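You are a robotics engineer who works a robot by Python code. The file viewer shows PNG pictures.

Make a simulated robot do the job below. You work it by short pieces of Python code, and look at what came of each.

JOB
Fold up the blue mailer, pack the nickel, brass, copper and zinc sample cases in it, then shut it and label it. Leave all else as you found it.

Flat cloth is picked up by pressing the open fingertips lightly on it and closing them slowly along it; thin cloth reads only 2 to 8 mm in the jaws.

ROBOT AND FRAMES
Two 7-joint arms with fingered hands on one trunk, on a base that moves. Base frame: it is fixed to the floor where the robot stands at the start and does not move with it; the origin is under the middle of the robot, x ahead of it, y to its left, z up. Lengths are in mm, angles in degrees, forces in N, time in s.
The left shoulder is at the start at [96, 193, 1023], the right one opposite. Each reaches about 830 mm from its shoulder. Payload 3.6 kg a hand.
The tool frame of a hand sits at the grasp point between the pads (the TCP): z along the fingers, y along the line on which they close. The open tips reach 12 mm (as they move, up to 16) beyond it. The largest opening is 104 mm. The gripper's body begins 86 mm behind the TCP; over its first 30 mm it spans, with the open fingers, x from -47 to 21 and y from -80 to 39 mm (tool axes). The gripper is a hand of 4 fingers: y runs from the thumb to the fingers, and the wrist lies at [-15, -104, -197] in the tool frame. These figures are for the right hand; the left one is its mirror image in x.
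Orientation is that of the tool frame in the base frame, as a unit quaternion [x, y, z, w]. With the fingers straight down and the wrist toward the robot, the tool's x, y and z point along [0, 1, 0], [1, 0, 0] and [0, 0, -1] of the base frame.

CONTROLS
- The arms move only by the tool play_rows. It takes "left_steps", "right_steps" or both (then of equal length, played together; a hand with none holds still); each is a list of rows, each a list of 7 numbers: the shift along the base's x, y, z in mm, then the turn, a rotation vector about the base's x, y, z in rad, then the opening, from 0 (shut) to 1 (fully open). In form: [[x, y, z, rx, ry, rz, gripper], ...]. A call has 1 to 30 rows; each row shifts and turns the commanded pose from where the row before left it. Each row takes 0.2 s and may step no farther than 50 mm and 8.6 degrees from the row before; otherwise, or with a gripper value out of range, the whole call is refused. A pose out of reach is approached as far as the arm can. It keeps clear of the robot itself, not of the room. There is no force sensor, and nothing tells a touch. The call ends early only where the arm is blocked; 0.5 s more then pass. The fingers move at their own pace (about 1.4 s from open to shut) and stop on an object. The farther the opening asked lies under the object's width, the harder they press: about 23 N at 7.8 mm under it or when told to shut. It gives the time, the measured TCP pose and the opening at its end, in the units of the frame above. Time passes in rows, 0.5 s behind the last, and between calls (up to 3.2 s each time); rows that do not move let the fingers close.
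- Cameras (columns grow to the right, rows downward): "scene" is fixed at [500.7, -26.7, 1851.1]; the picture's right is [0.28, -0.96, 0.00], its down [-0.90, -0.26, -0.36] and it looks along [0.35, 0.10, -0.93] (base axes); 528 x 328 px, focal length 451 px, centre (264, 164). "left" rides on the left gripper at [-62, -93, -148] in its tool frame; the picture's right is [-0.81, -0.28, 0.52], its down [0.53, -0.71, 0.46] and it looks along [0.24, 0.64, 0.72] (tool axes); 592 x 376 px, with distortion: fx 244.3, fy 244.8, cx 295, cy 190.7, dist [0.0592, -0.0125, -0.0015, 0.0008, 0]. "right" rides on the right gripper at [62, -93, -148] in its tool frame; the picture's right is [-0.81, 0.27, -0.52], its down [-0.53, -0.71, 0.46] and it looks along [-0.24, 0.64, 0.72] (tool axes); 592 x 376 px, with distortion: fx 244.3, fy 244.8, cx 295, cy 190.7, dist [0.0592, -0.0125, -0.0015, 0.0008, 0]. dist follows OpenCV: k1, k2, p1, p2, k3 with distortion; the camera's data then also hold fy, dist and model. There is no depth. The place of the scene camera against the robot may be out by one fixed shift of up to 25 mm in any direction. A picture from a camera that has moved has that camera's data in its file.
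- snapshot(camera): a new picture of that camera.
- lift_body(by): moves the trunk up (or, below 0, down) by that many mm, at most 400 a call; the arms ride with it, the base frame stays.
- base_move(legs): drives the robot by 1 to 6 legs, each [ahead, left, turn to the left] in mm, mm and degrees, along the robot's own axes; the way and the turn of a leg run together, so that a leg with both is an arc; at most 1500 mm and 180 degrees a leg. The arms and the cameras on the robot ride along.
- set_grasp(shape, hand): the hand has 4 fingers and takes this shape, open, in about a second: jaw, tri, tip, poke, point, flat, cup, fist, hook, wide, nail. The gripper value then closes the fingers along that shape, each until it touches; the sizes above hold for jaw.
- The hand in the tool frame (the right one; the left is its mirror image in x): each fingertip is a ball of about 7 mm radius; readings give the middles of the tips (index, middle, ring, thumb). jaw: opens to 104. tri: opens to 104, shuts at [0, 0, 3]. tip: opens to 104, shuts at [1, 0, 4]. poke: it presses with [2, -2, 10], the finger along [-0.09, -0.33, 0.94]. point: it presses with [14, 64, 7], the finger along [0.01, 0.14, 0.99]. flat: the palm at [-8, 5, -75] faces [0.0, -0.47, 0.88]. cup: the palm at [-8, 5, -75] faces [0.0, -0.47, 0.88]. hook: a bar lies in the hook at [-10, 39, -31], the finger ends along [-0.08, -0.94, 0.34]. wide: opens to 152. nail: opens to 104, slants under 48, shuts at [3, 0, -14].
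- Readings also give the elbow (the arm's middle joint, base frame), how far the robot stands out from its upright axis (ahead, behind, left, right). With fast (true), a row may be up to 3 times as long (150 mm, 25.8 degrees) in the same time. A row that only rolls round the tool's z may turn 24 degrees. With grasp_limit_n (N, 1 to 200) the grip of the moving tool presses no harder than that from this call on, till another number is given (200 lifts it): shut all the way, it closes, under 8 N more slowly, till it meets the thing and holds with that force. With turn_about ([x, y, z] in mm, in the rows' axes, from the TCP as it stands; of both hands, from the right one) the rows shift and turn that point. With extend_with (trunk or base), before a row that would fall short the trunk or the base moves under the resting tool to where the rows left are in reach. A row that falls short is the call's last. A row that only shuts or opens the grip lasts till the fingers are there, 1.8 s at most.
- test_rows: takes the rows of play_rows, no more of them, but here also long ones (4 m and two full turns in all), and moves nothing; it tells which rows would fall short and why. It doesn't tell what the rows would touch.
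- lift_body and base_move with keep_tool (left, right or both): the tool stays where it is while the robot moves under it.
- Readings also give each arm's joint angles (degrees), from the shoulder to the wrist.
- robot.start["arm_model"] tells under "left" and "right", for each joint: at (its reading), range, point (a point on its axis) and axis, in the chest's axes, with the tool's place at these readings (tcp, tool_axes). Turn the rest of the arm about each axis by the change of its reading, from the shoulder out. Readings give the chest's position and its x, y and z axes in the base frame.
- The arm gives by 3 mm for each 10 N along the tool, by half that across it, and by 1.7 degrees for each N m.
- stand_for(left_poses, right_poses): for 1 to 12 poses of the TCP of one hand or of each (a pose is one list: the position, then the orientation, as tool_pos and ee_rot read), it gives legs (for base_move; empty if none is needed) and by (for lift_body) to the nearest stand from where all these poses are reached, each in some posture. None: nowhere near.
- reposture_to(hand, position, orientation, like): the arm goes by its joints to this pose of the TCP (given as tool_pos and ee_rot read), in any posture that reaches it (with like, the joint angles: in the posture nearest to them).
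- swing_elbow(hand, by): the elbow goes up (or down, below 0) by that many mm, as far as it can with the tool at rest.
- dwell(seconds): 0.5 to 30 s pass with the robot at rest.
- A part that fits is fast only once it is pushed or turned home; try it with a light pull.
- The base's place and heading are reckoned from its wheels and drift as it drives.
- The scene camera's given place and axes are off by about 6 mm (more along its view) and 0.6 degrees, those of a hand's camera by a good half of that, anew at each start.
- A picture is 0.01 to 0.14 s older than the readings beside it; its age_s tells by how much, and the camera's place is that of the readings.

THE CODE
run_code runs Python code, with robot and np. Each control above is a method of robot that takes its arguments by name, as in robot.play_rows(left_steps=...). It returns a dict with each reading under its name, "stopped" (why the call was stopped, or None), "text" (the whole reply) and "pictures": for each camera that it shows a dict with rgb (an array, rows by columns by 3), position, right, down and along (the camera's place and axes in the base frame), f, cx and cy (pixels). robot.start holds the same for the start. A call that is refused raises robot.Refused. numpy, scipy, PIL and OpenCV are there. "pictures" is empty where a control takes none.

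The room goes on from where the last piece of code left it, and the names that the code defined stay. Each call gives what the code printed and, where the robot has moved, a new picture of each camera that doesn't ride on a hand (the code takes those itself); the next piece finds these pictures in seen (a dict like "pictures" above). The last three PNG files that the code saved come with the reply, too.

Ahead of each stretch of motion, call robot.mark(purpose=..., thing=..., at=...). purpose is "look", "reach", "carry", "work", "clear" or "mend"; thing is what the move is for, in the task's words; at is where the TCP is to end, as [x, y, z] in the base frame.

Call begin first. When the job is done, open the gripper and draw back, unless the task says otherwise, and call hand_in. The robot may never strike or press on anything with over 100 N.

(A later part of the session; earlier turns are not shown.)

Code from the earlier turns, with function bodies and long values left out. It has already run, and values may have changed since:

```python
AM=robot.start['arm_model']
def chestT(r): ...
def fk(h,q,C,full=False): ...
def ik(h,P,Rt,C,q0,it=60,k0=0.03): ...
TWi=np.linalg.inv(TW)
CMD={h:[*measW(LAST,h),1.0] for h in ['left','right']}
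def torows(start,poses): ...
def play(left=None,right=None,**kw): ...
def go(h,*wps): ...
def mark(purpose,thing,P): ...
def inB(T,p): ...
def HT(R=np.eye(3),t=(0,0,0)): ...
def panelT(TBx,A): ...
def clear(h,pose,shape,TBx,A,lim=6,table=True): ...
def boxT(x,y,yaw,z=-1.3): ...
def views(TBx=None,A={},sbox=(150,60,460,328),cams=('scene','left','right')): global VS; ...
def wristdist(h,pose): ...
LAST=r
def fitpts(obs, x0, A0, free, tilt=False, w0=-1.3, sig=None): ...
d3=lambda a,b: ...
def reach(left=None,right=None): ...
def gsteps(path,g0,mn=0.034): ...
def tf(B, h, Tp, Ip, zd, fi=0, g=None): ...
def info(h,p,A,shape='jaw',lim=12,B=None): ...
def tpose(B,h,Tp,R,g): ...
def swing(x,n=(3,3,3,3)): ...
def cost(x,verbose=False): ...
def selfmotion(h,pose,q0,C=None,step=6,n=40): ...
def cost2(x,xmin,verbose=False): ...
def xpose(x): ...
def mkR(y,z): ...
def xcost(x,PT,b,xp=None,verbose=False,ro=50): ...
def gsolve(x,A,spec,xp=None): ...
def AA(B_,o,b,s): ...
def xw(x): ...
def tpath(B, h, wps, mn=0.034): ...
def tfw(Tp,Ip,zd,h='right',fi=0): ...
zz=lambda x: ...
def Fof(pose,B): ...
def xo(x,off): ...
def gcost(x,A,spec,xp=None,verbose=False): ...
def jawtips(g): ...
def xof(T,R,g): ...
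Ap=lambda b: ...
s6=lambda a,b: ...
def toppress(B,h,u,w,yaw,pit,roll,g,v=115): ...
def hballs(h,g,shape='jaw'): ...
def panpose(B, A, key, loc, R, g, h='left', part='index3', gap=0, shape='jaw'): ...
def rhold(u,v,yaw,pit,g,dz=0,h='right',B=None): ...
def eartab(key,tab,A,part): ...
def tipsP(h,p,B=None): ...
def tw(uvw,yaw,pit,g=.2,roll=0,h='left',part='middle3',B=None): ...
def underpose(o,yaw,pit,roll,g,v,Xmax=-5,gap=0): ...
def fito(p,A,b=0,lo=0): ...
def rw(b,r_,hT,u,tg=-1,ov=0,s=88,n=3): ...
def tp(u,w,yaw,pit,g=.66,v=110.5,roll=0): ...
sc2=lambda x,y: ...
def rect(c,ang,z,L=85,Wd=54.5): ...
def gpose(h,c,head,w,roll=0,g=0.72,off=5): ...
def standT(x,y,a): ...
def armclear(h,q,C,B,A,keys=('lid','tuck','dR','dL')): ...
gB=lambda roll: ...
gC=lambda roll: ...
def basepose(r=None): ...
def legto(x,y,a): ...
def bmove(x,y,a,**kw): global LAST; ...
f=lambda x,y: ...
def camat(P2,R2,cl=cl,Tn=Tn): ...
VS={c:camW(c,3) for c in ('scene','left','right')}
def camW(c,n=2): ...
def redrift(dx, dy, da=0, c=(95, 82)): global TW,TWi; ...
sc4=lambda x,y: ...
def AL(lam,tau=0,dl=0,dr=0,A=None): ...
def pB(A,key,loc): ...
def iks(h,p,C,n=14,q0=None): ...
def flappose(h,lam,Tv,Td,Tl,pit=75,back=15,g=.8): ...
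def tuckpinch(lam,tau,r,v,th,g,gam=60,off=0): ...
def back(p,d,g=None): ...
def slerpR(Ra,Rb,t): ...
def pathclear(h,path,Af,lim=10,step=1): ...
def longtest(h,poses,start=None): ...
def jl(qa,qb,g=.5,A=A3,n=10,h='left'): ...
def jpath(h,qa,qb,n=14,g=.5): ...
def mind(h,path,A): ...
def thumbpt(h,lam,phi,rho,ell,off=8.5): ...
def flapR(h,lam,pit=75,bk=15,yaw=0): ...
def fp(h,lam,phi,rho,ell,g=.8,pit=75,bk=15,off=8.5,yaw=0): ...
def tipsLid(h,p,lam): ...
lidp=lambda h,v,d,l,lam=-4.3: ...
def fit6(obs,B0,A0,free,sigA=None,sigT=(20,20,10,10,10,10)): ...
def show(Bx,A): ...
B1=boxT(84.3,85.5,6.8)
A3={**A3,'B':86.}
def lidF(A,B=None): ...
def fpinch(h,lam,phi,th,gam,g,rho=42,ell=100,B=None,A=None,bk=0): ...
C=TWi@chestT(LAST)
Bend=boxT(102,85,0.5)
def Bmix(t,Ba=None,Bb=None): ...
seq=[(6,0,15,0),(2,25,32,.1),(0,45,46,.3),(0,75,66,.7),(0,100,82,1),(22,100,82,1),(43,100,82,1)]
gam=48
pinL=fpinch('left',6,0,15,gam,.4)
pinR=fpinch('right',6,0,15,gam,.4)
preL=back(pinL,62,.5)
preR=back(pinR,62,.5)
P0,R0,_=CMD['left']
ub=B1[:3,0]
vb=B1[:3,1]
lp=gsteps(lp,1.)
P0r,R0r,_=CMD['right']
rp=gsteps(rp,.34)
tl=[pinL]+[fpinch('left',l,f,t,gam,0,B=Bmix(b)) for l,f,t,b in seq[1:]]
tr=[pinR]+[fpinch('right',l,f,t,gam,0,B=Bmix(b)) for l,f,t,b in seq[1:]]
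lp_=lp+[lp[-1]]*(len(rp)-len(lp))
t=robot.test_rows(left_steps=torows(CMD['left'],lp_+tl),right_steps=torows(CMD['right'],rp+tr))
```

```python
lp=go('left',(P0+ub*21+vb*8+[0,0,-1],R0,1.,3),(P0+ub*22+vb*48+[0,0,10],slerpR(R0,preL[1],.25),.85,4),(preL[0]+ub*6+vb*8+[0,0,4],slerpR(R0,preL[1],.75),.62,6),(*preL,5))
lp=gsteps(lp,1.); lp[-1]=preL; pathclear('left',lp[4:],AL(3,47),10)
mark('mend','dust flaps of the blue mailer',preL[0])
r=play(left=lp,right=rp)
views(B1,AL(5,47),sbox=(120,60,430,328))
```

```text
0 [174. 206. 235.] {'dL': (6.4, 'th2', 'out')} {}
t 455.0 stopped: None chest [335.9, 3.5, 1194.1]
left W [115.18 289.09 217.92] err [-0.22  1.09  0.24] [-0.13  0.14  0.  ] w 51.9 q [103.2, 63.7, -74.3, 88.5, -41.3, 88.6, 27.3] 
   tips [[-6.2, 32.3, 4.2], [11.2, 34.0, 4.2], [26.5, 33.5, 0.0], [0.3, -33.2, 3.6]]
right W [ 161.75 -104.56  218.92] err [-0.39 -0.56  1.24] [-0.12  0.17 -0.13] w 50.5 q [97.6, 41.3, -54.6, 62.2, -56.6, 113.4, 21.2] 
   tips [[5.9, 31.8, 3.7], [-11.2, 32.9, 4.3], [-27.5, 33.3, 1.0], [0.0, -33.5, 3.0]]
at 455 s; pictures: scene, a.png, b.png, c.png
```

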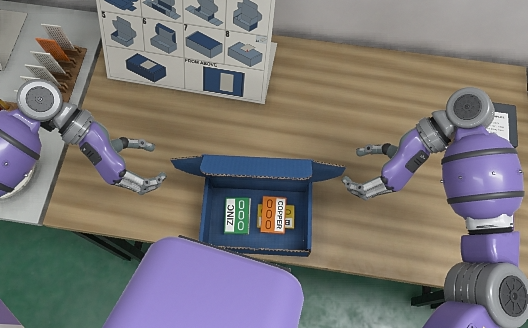

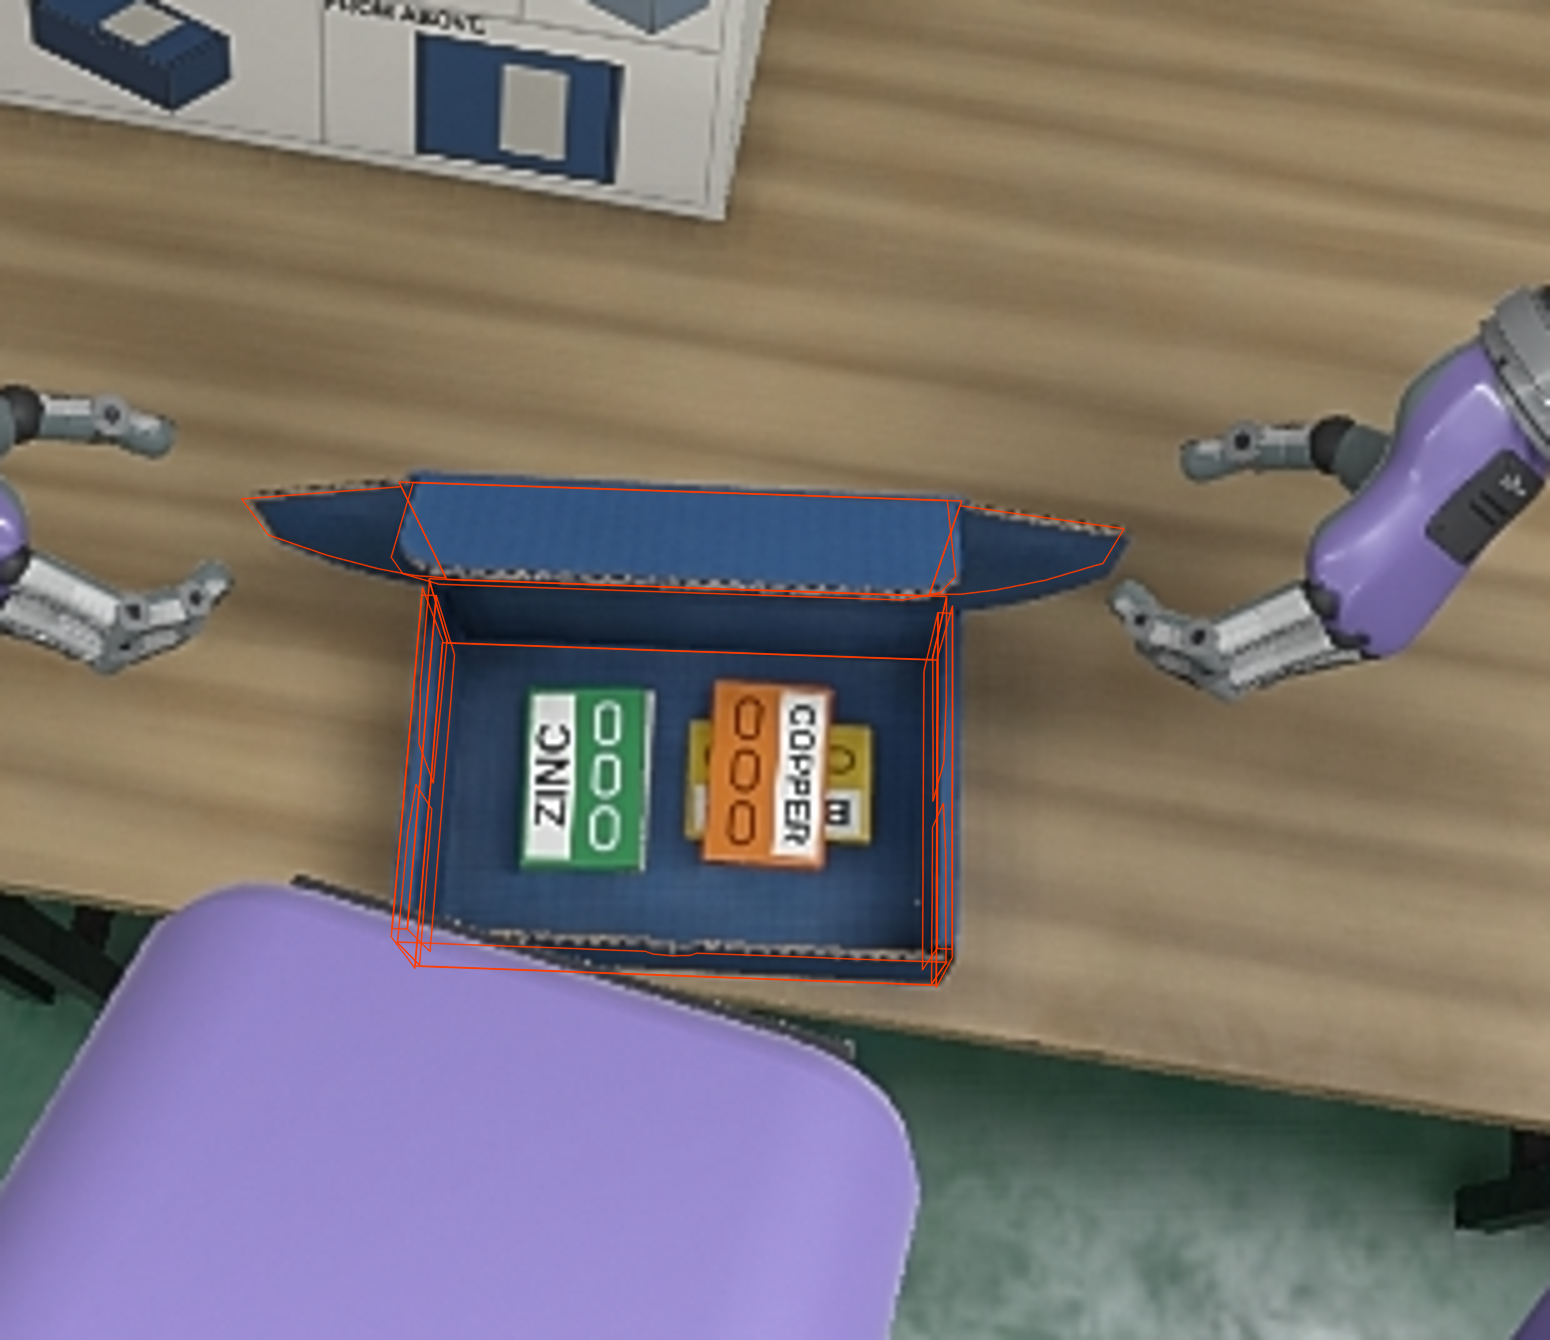

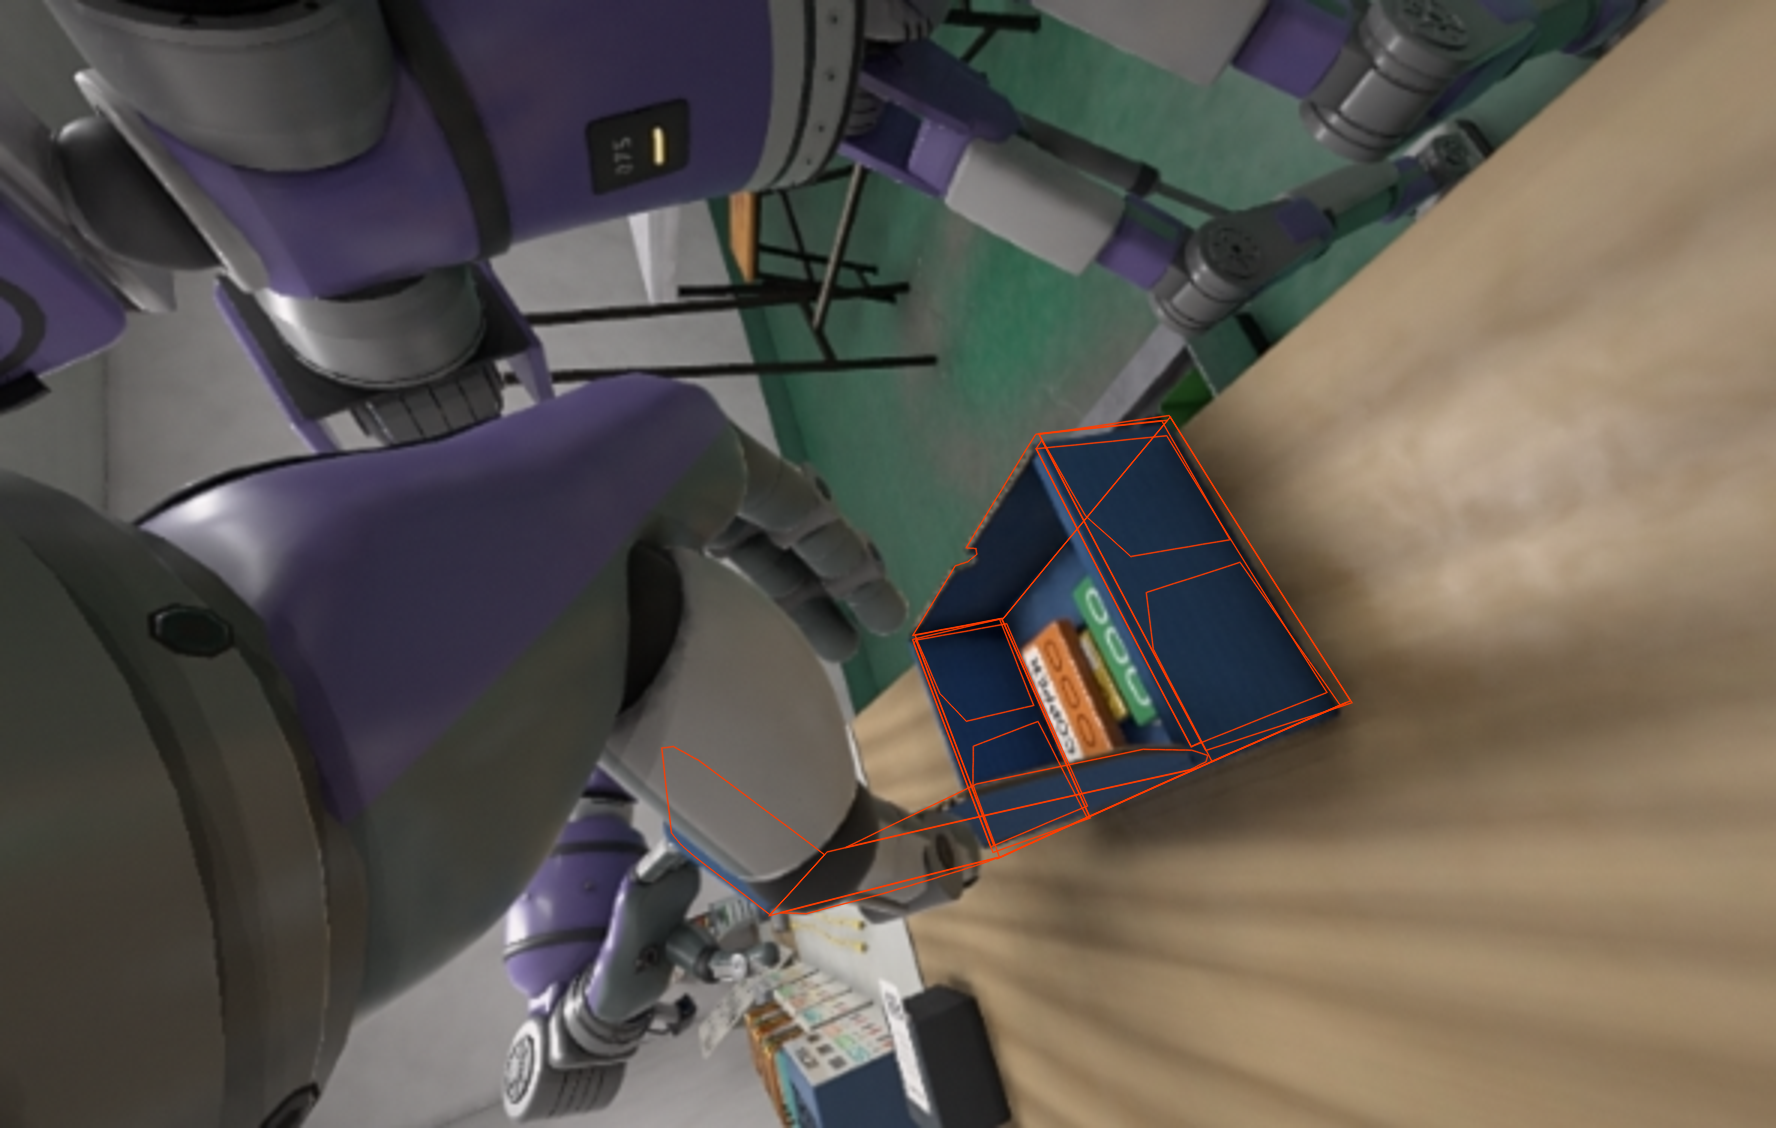

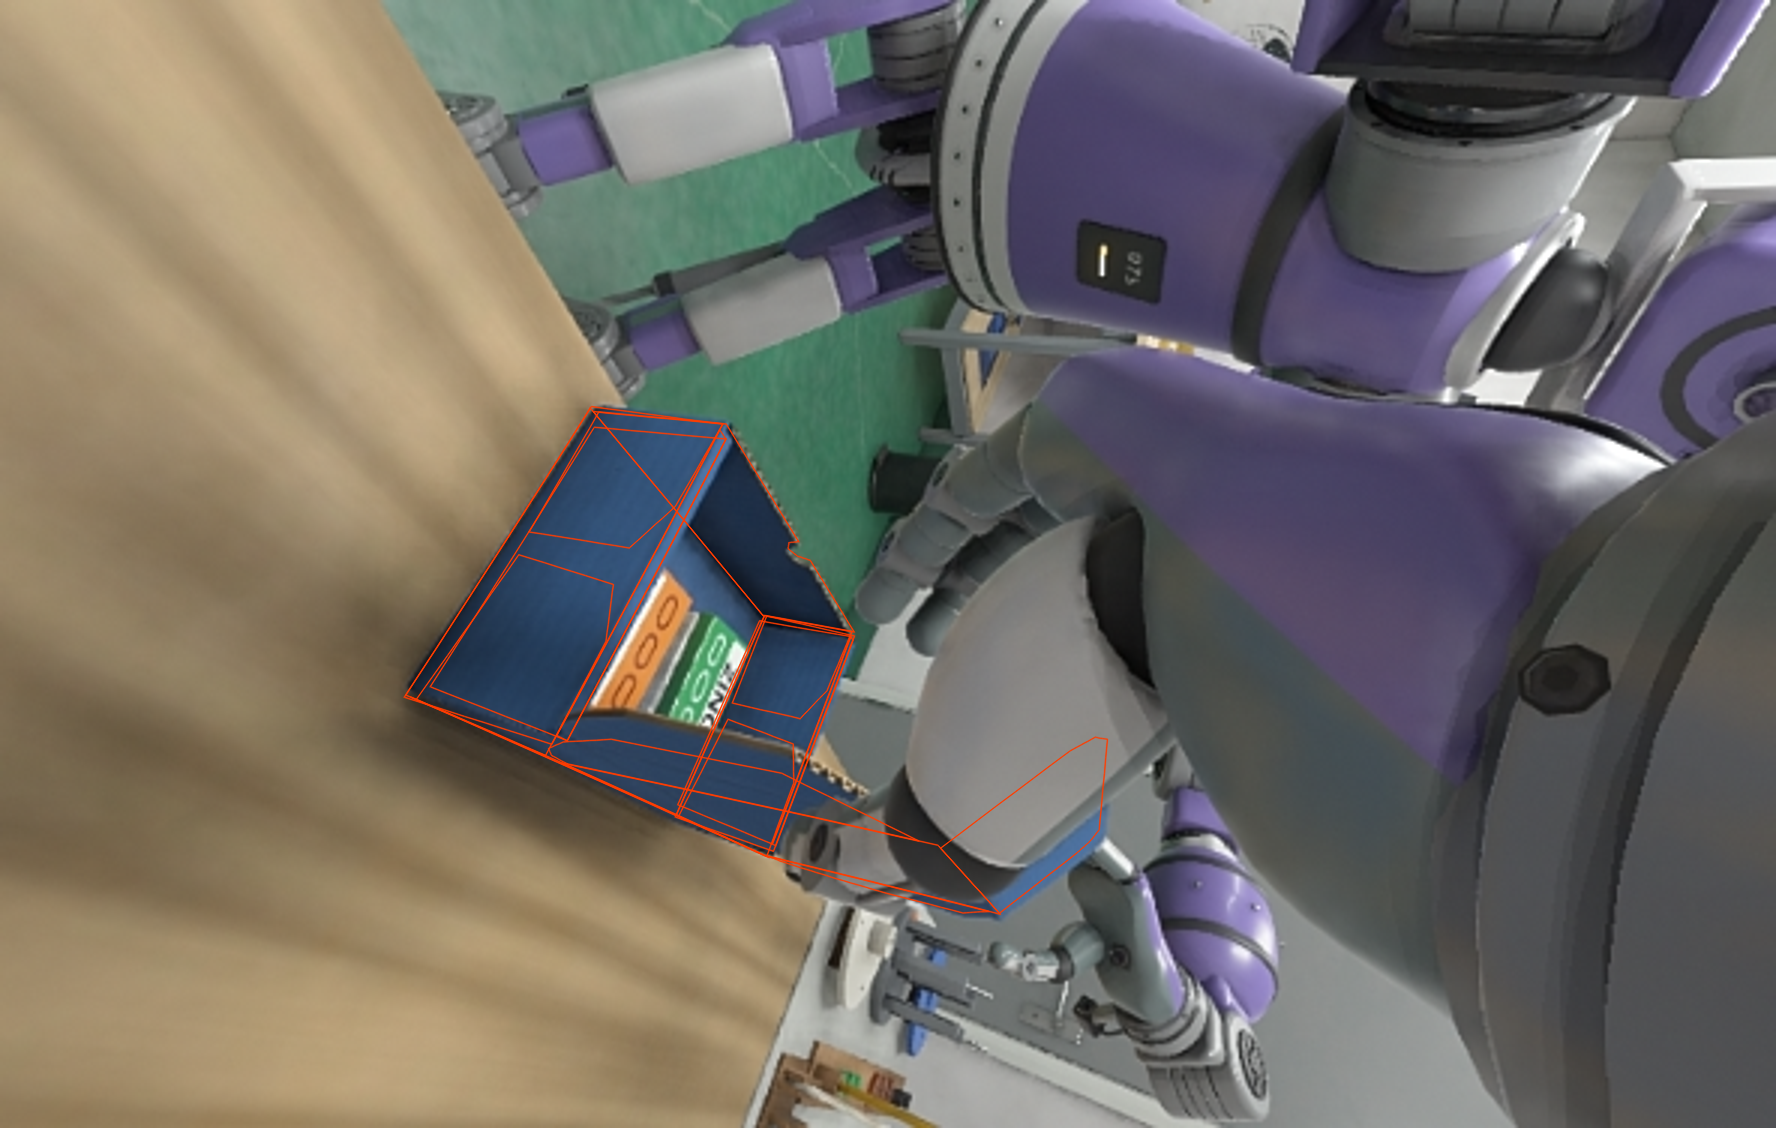

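```python
L_,R_,S_=VS['left'],VS['right'],VS['scene']
obs=[(S_,'dL',(274.5,176,0),sc2(250,496)),(S_,'dR',(274.5,-176,0),sc2(1128,534)),(S_,'F',(-154.7,-116.5,0),sc2(948,958)),(S_,'lid',(305.5,-108.5,0),sc2(968,498)),(S_,'lid',(305.5,108.5,0),sc2(405,474)),(S_,'tuck',(377,-83,0),sc2(900,597)),(S_,'tuck',(377,83,0),sc2(450,574)),(S_,'F',(-143.5,0,0),sc2(676,948)),
(L_,'oL',(78.5,119,-1.5),d3(1343,712)),(L_,'oL',(-78.5,119,-1.5),d3(1165,420)),(L_,'F',(-154.7,116.5,0),d3(1033,438)),(L_,'F',(-154.7,-116.5,0),d3(913,634)),(L_,'F',(-154.7,11,0),d3(964,551)),
(R_,'oR',(78.5,-119,-1.5),d3(403,690)),(R_,'oR',(-78.5,-119,-1.5),d3(592,406)),(R_,'F',(-154.7,-116.5,0),d3(731,424)),(R_,'F',(-154.7,116.5,0),d3(853,634)),(R_,'F',(-154.7,-11,0),d3(796,542)),(R_,'dR',(274.5,-176,0),d3(797,757)),(R_,'dR',(221,-176,0),d3(627,712))]
xb,A4=fitpts(obs,np.array([85,84,6.]),AL(5,47),['B','lid','tuck','dL','dR','F'])
B1=boxT(*xb); print('lam',A4['B']+A4['lid']-90); show(B1,A4)
```

```text
pose [84.31, 84.21, 6.21] {'B': 92.1, 'lid': -1.2, 'tuck': 51.3, 'dL': 0.7, 'dR': 2.1, 'F': 88.8} res [-0.7, -0.1, 0.2, 0.8, -0.2, 0.7, -0.3, -0.2, -0.1, -0.2, 1.2, -0.2, -1.3, 0.3, -0.7, 1.0, 3.0, -2.2, 2.0, -1.5, 1.3, 0.2, -0.2, 0.5, 0.8, -0.4, -1.4, 0.2, -0.7, -1.5, -1.9, -0.3, -0.1, 0.1, 0.5, 0.2, -3.5, -0.2, -1.8, -0.4]
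lam 0.9076194159608519
at 455 s; pictures: a.png, b.png, c.png
```

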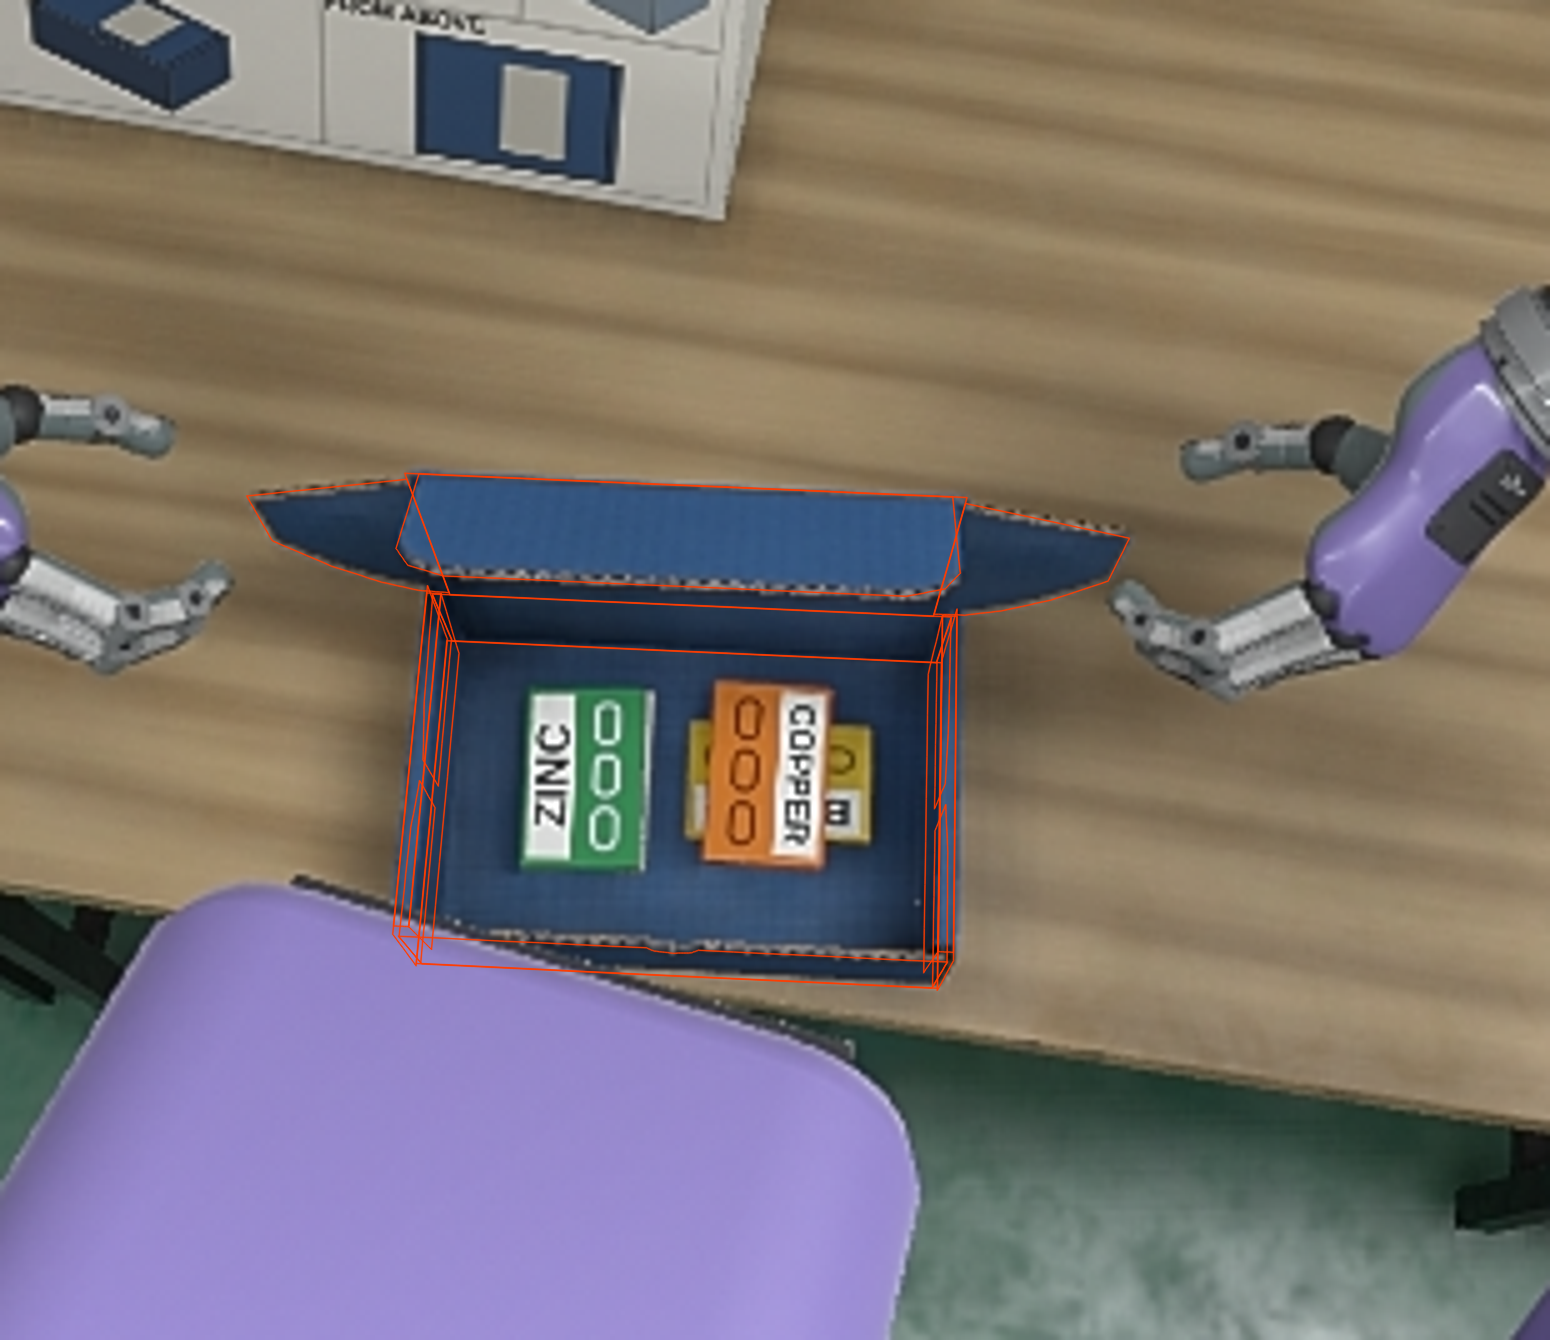

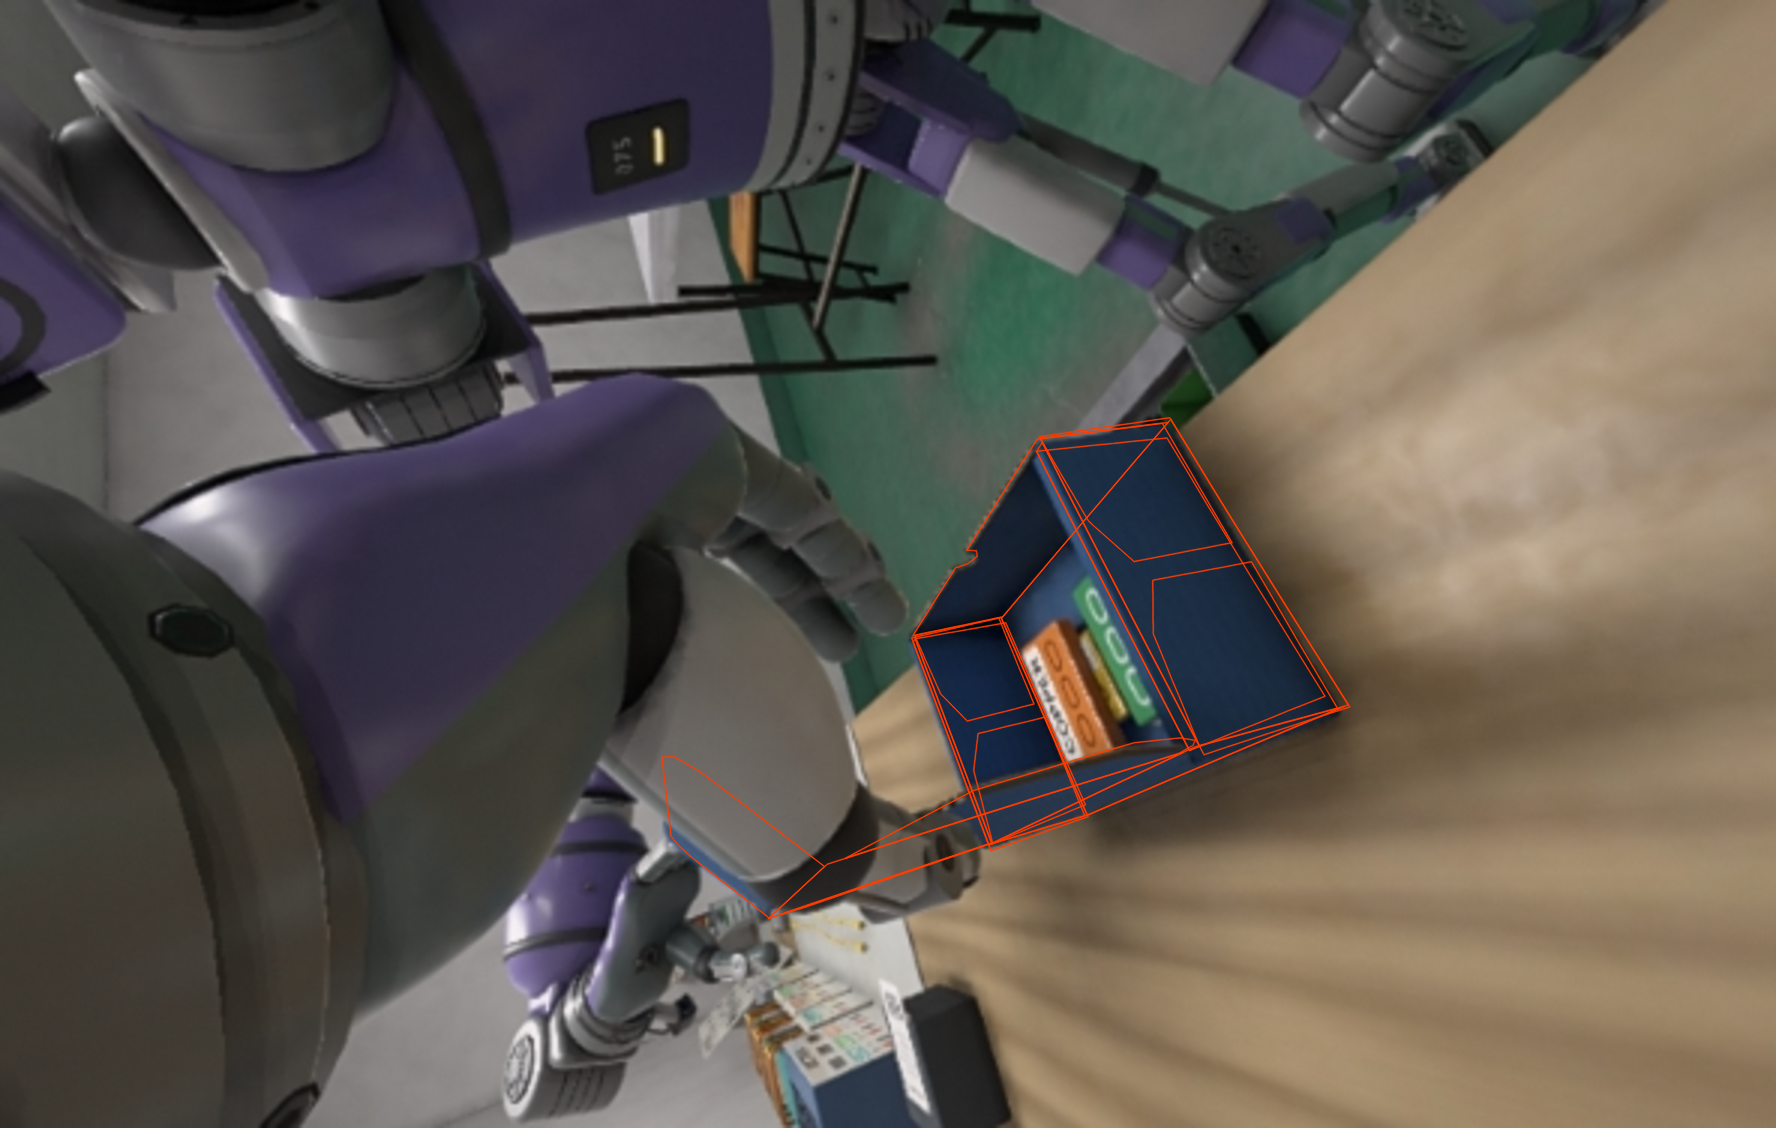

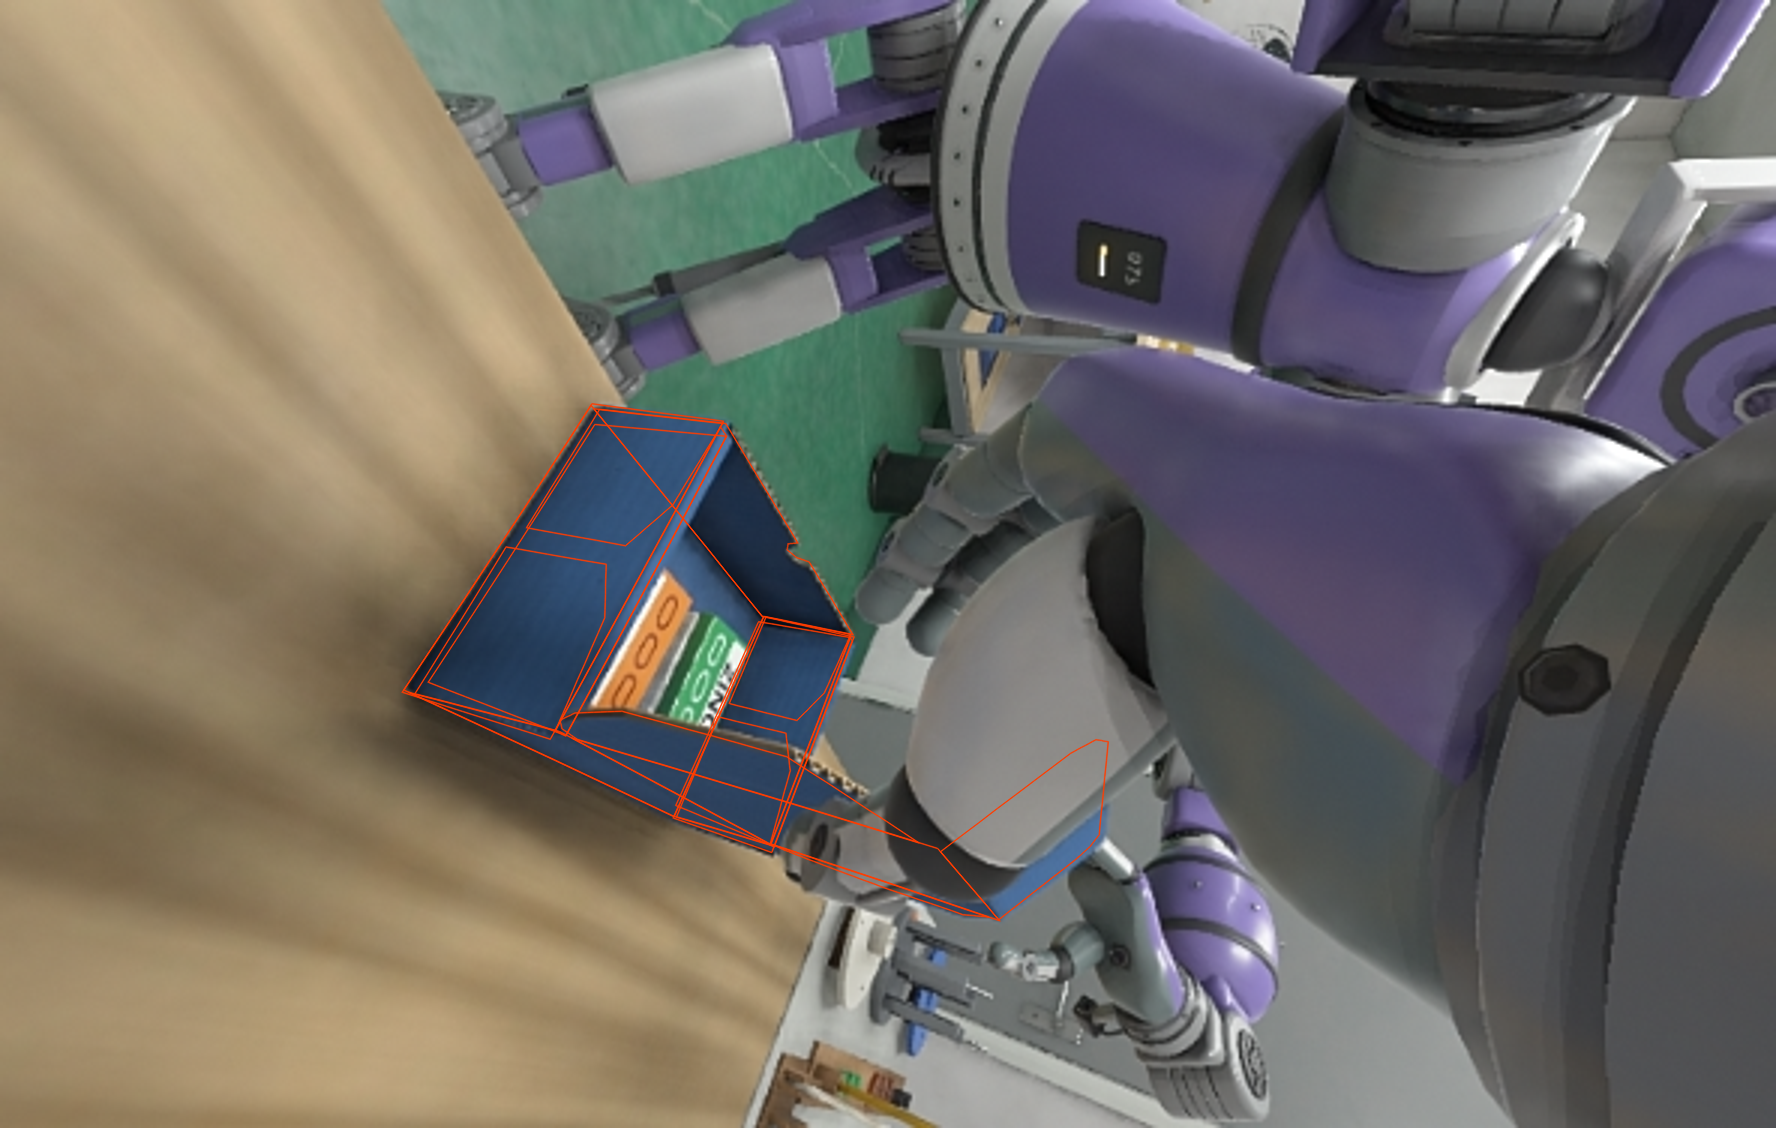

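```python
A3={**A3,'B':91.,'F':88.5}; lam0=1.0
pinL=fpinch('left',lam0,5,14,gam,.22); pinR=fpinch('right',lam0,5,14,gam,.22)
def appr(h,pin): 
    p=gsteps(go(h,(back(pin,30)[0]+B1[:3,0]*4,pin[1],.38,3),(pin[0],pin[1],.22,3)),.5); p[-1]=pin; return p+[(pin[0],pin[1],0.)]
lp=appr('left',pinL); rp=appr('right',pinR)
pathclear('left',lp,AL(lam0,51),8); pathclear('right',rp,AL(lam0,51),8)
st=[(10,20),(16,27),(23,34),(31,40),(38,45),(42,47)]
lp2=[fpinch('left',lam0,f,t,gam,0) for f,t in st]; rp2=[fpinch('right',lam0,f,t,gam,0) for f,t in st]
print(reach(left=lp+lp2,right=rp+rp2))
mark('work','dust flaps of the blue mailer',lp2[-1][0])
r=play(left=lp+lp2,right=rp+rp2)
views(B1,AL(lam0,51,42,42),sbox=(120,60,430,328))
```

```text
4 [136. 249. 183.] {'dL': (6.2, 'th3', 'out')} {}
   5 [137. 244. 178.] {'dL': (4.0, 'th3', 'out')} {}
   6 [137. 244. 178.] {'dL': (-6.0, 'th3', 'out')} {}
   4 [170. -65. 183.] {'dR': (6.2, 'th3', 'out')} {}
   5 [170. -60. 178.] {'dR': (4.0, 'th3', 'out')} {}
   6 [170. -60. 178.] {'dR': (-6.0, 'th3', 'out')} {}
every row is in reach
t 459.5 stopped: None chest [335.5, 3.5, 1194.3]
left W [112.77 232.08 177.32] err [-0.03  2.82 -0.66] [ 0.   -0.2  -0.24] w 0.0 q [95.6, 71.9, -77.0, 113.4, -50.5, 47.2, 55.4] 
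   tips [[-6.0, 0.3, 2.5], [10.3, 3.1, 3.0], [26.4, 4.4, -0.3], [-0.5, -11.0, 2.7]]
right W [142.8  -52.39 178.72] err [-0.55 -1.07  0.74] [-0.38 -0.03  0.19] w 0.0 q [85.4, 57.4, -58.1, 96.8, -54.1, 69.5, 49.7] 
   tips [[7.0, 2.2, 3.7], [-10.8, 4.8, 3.0], [-26.6, 6.2, -0.4], [0.1, -10.3, 2.2]]
at 460 s; pictures: scene, a.png, b.png, c.png
```

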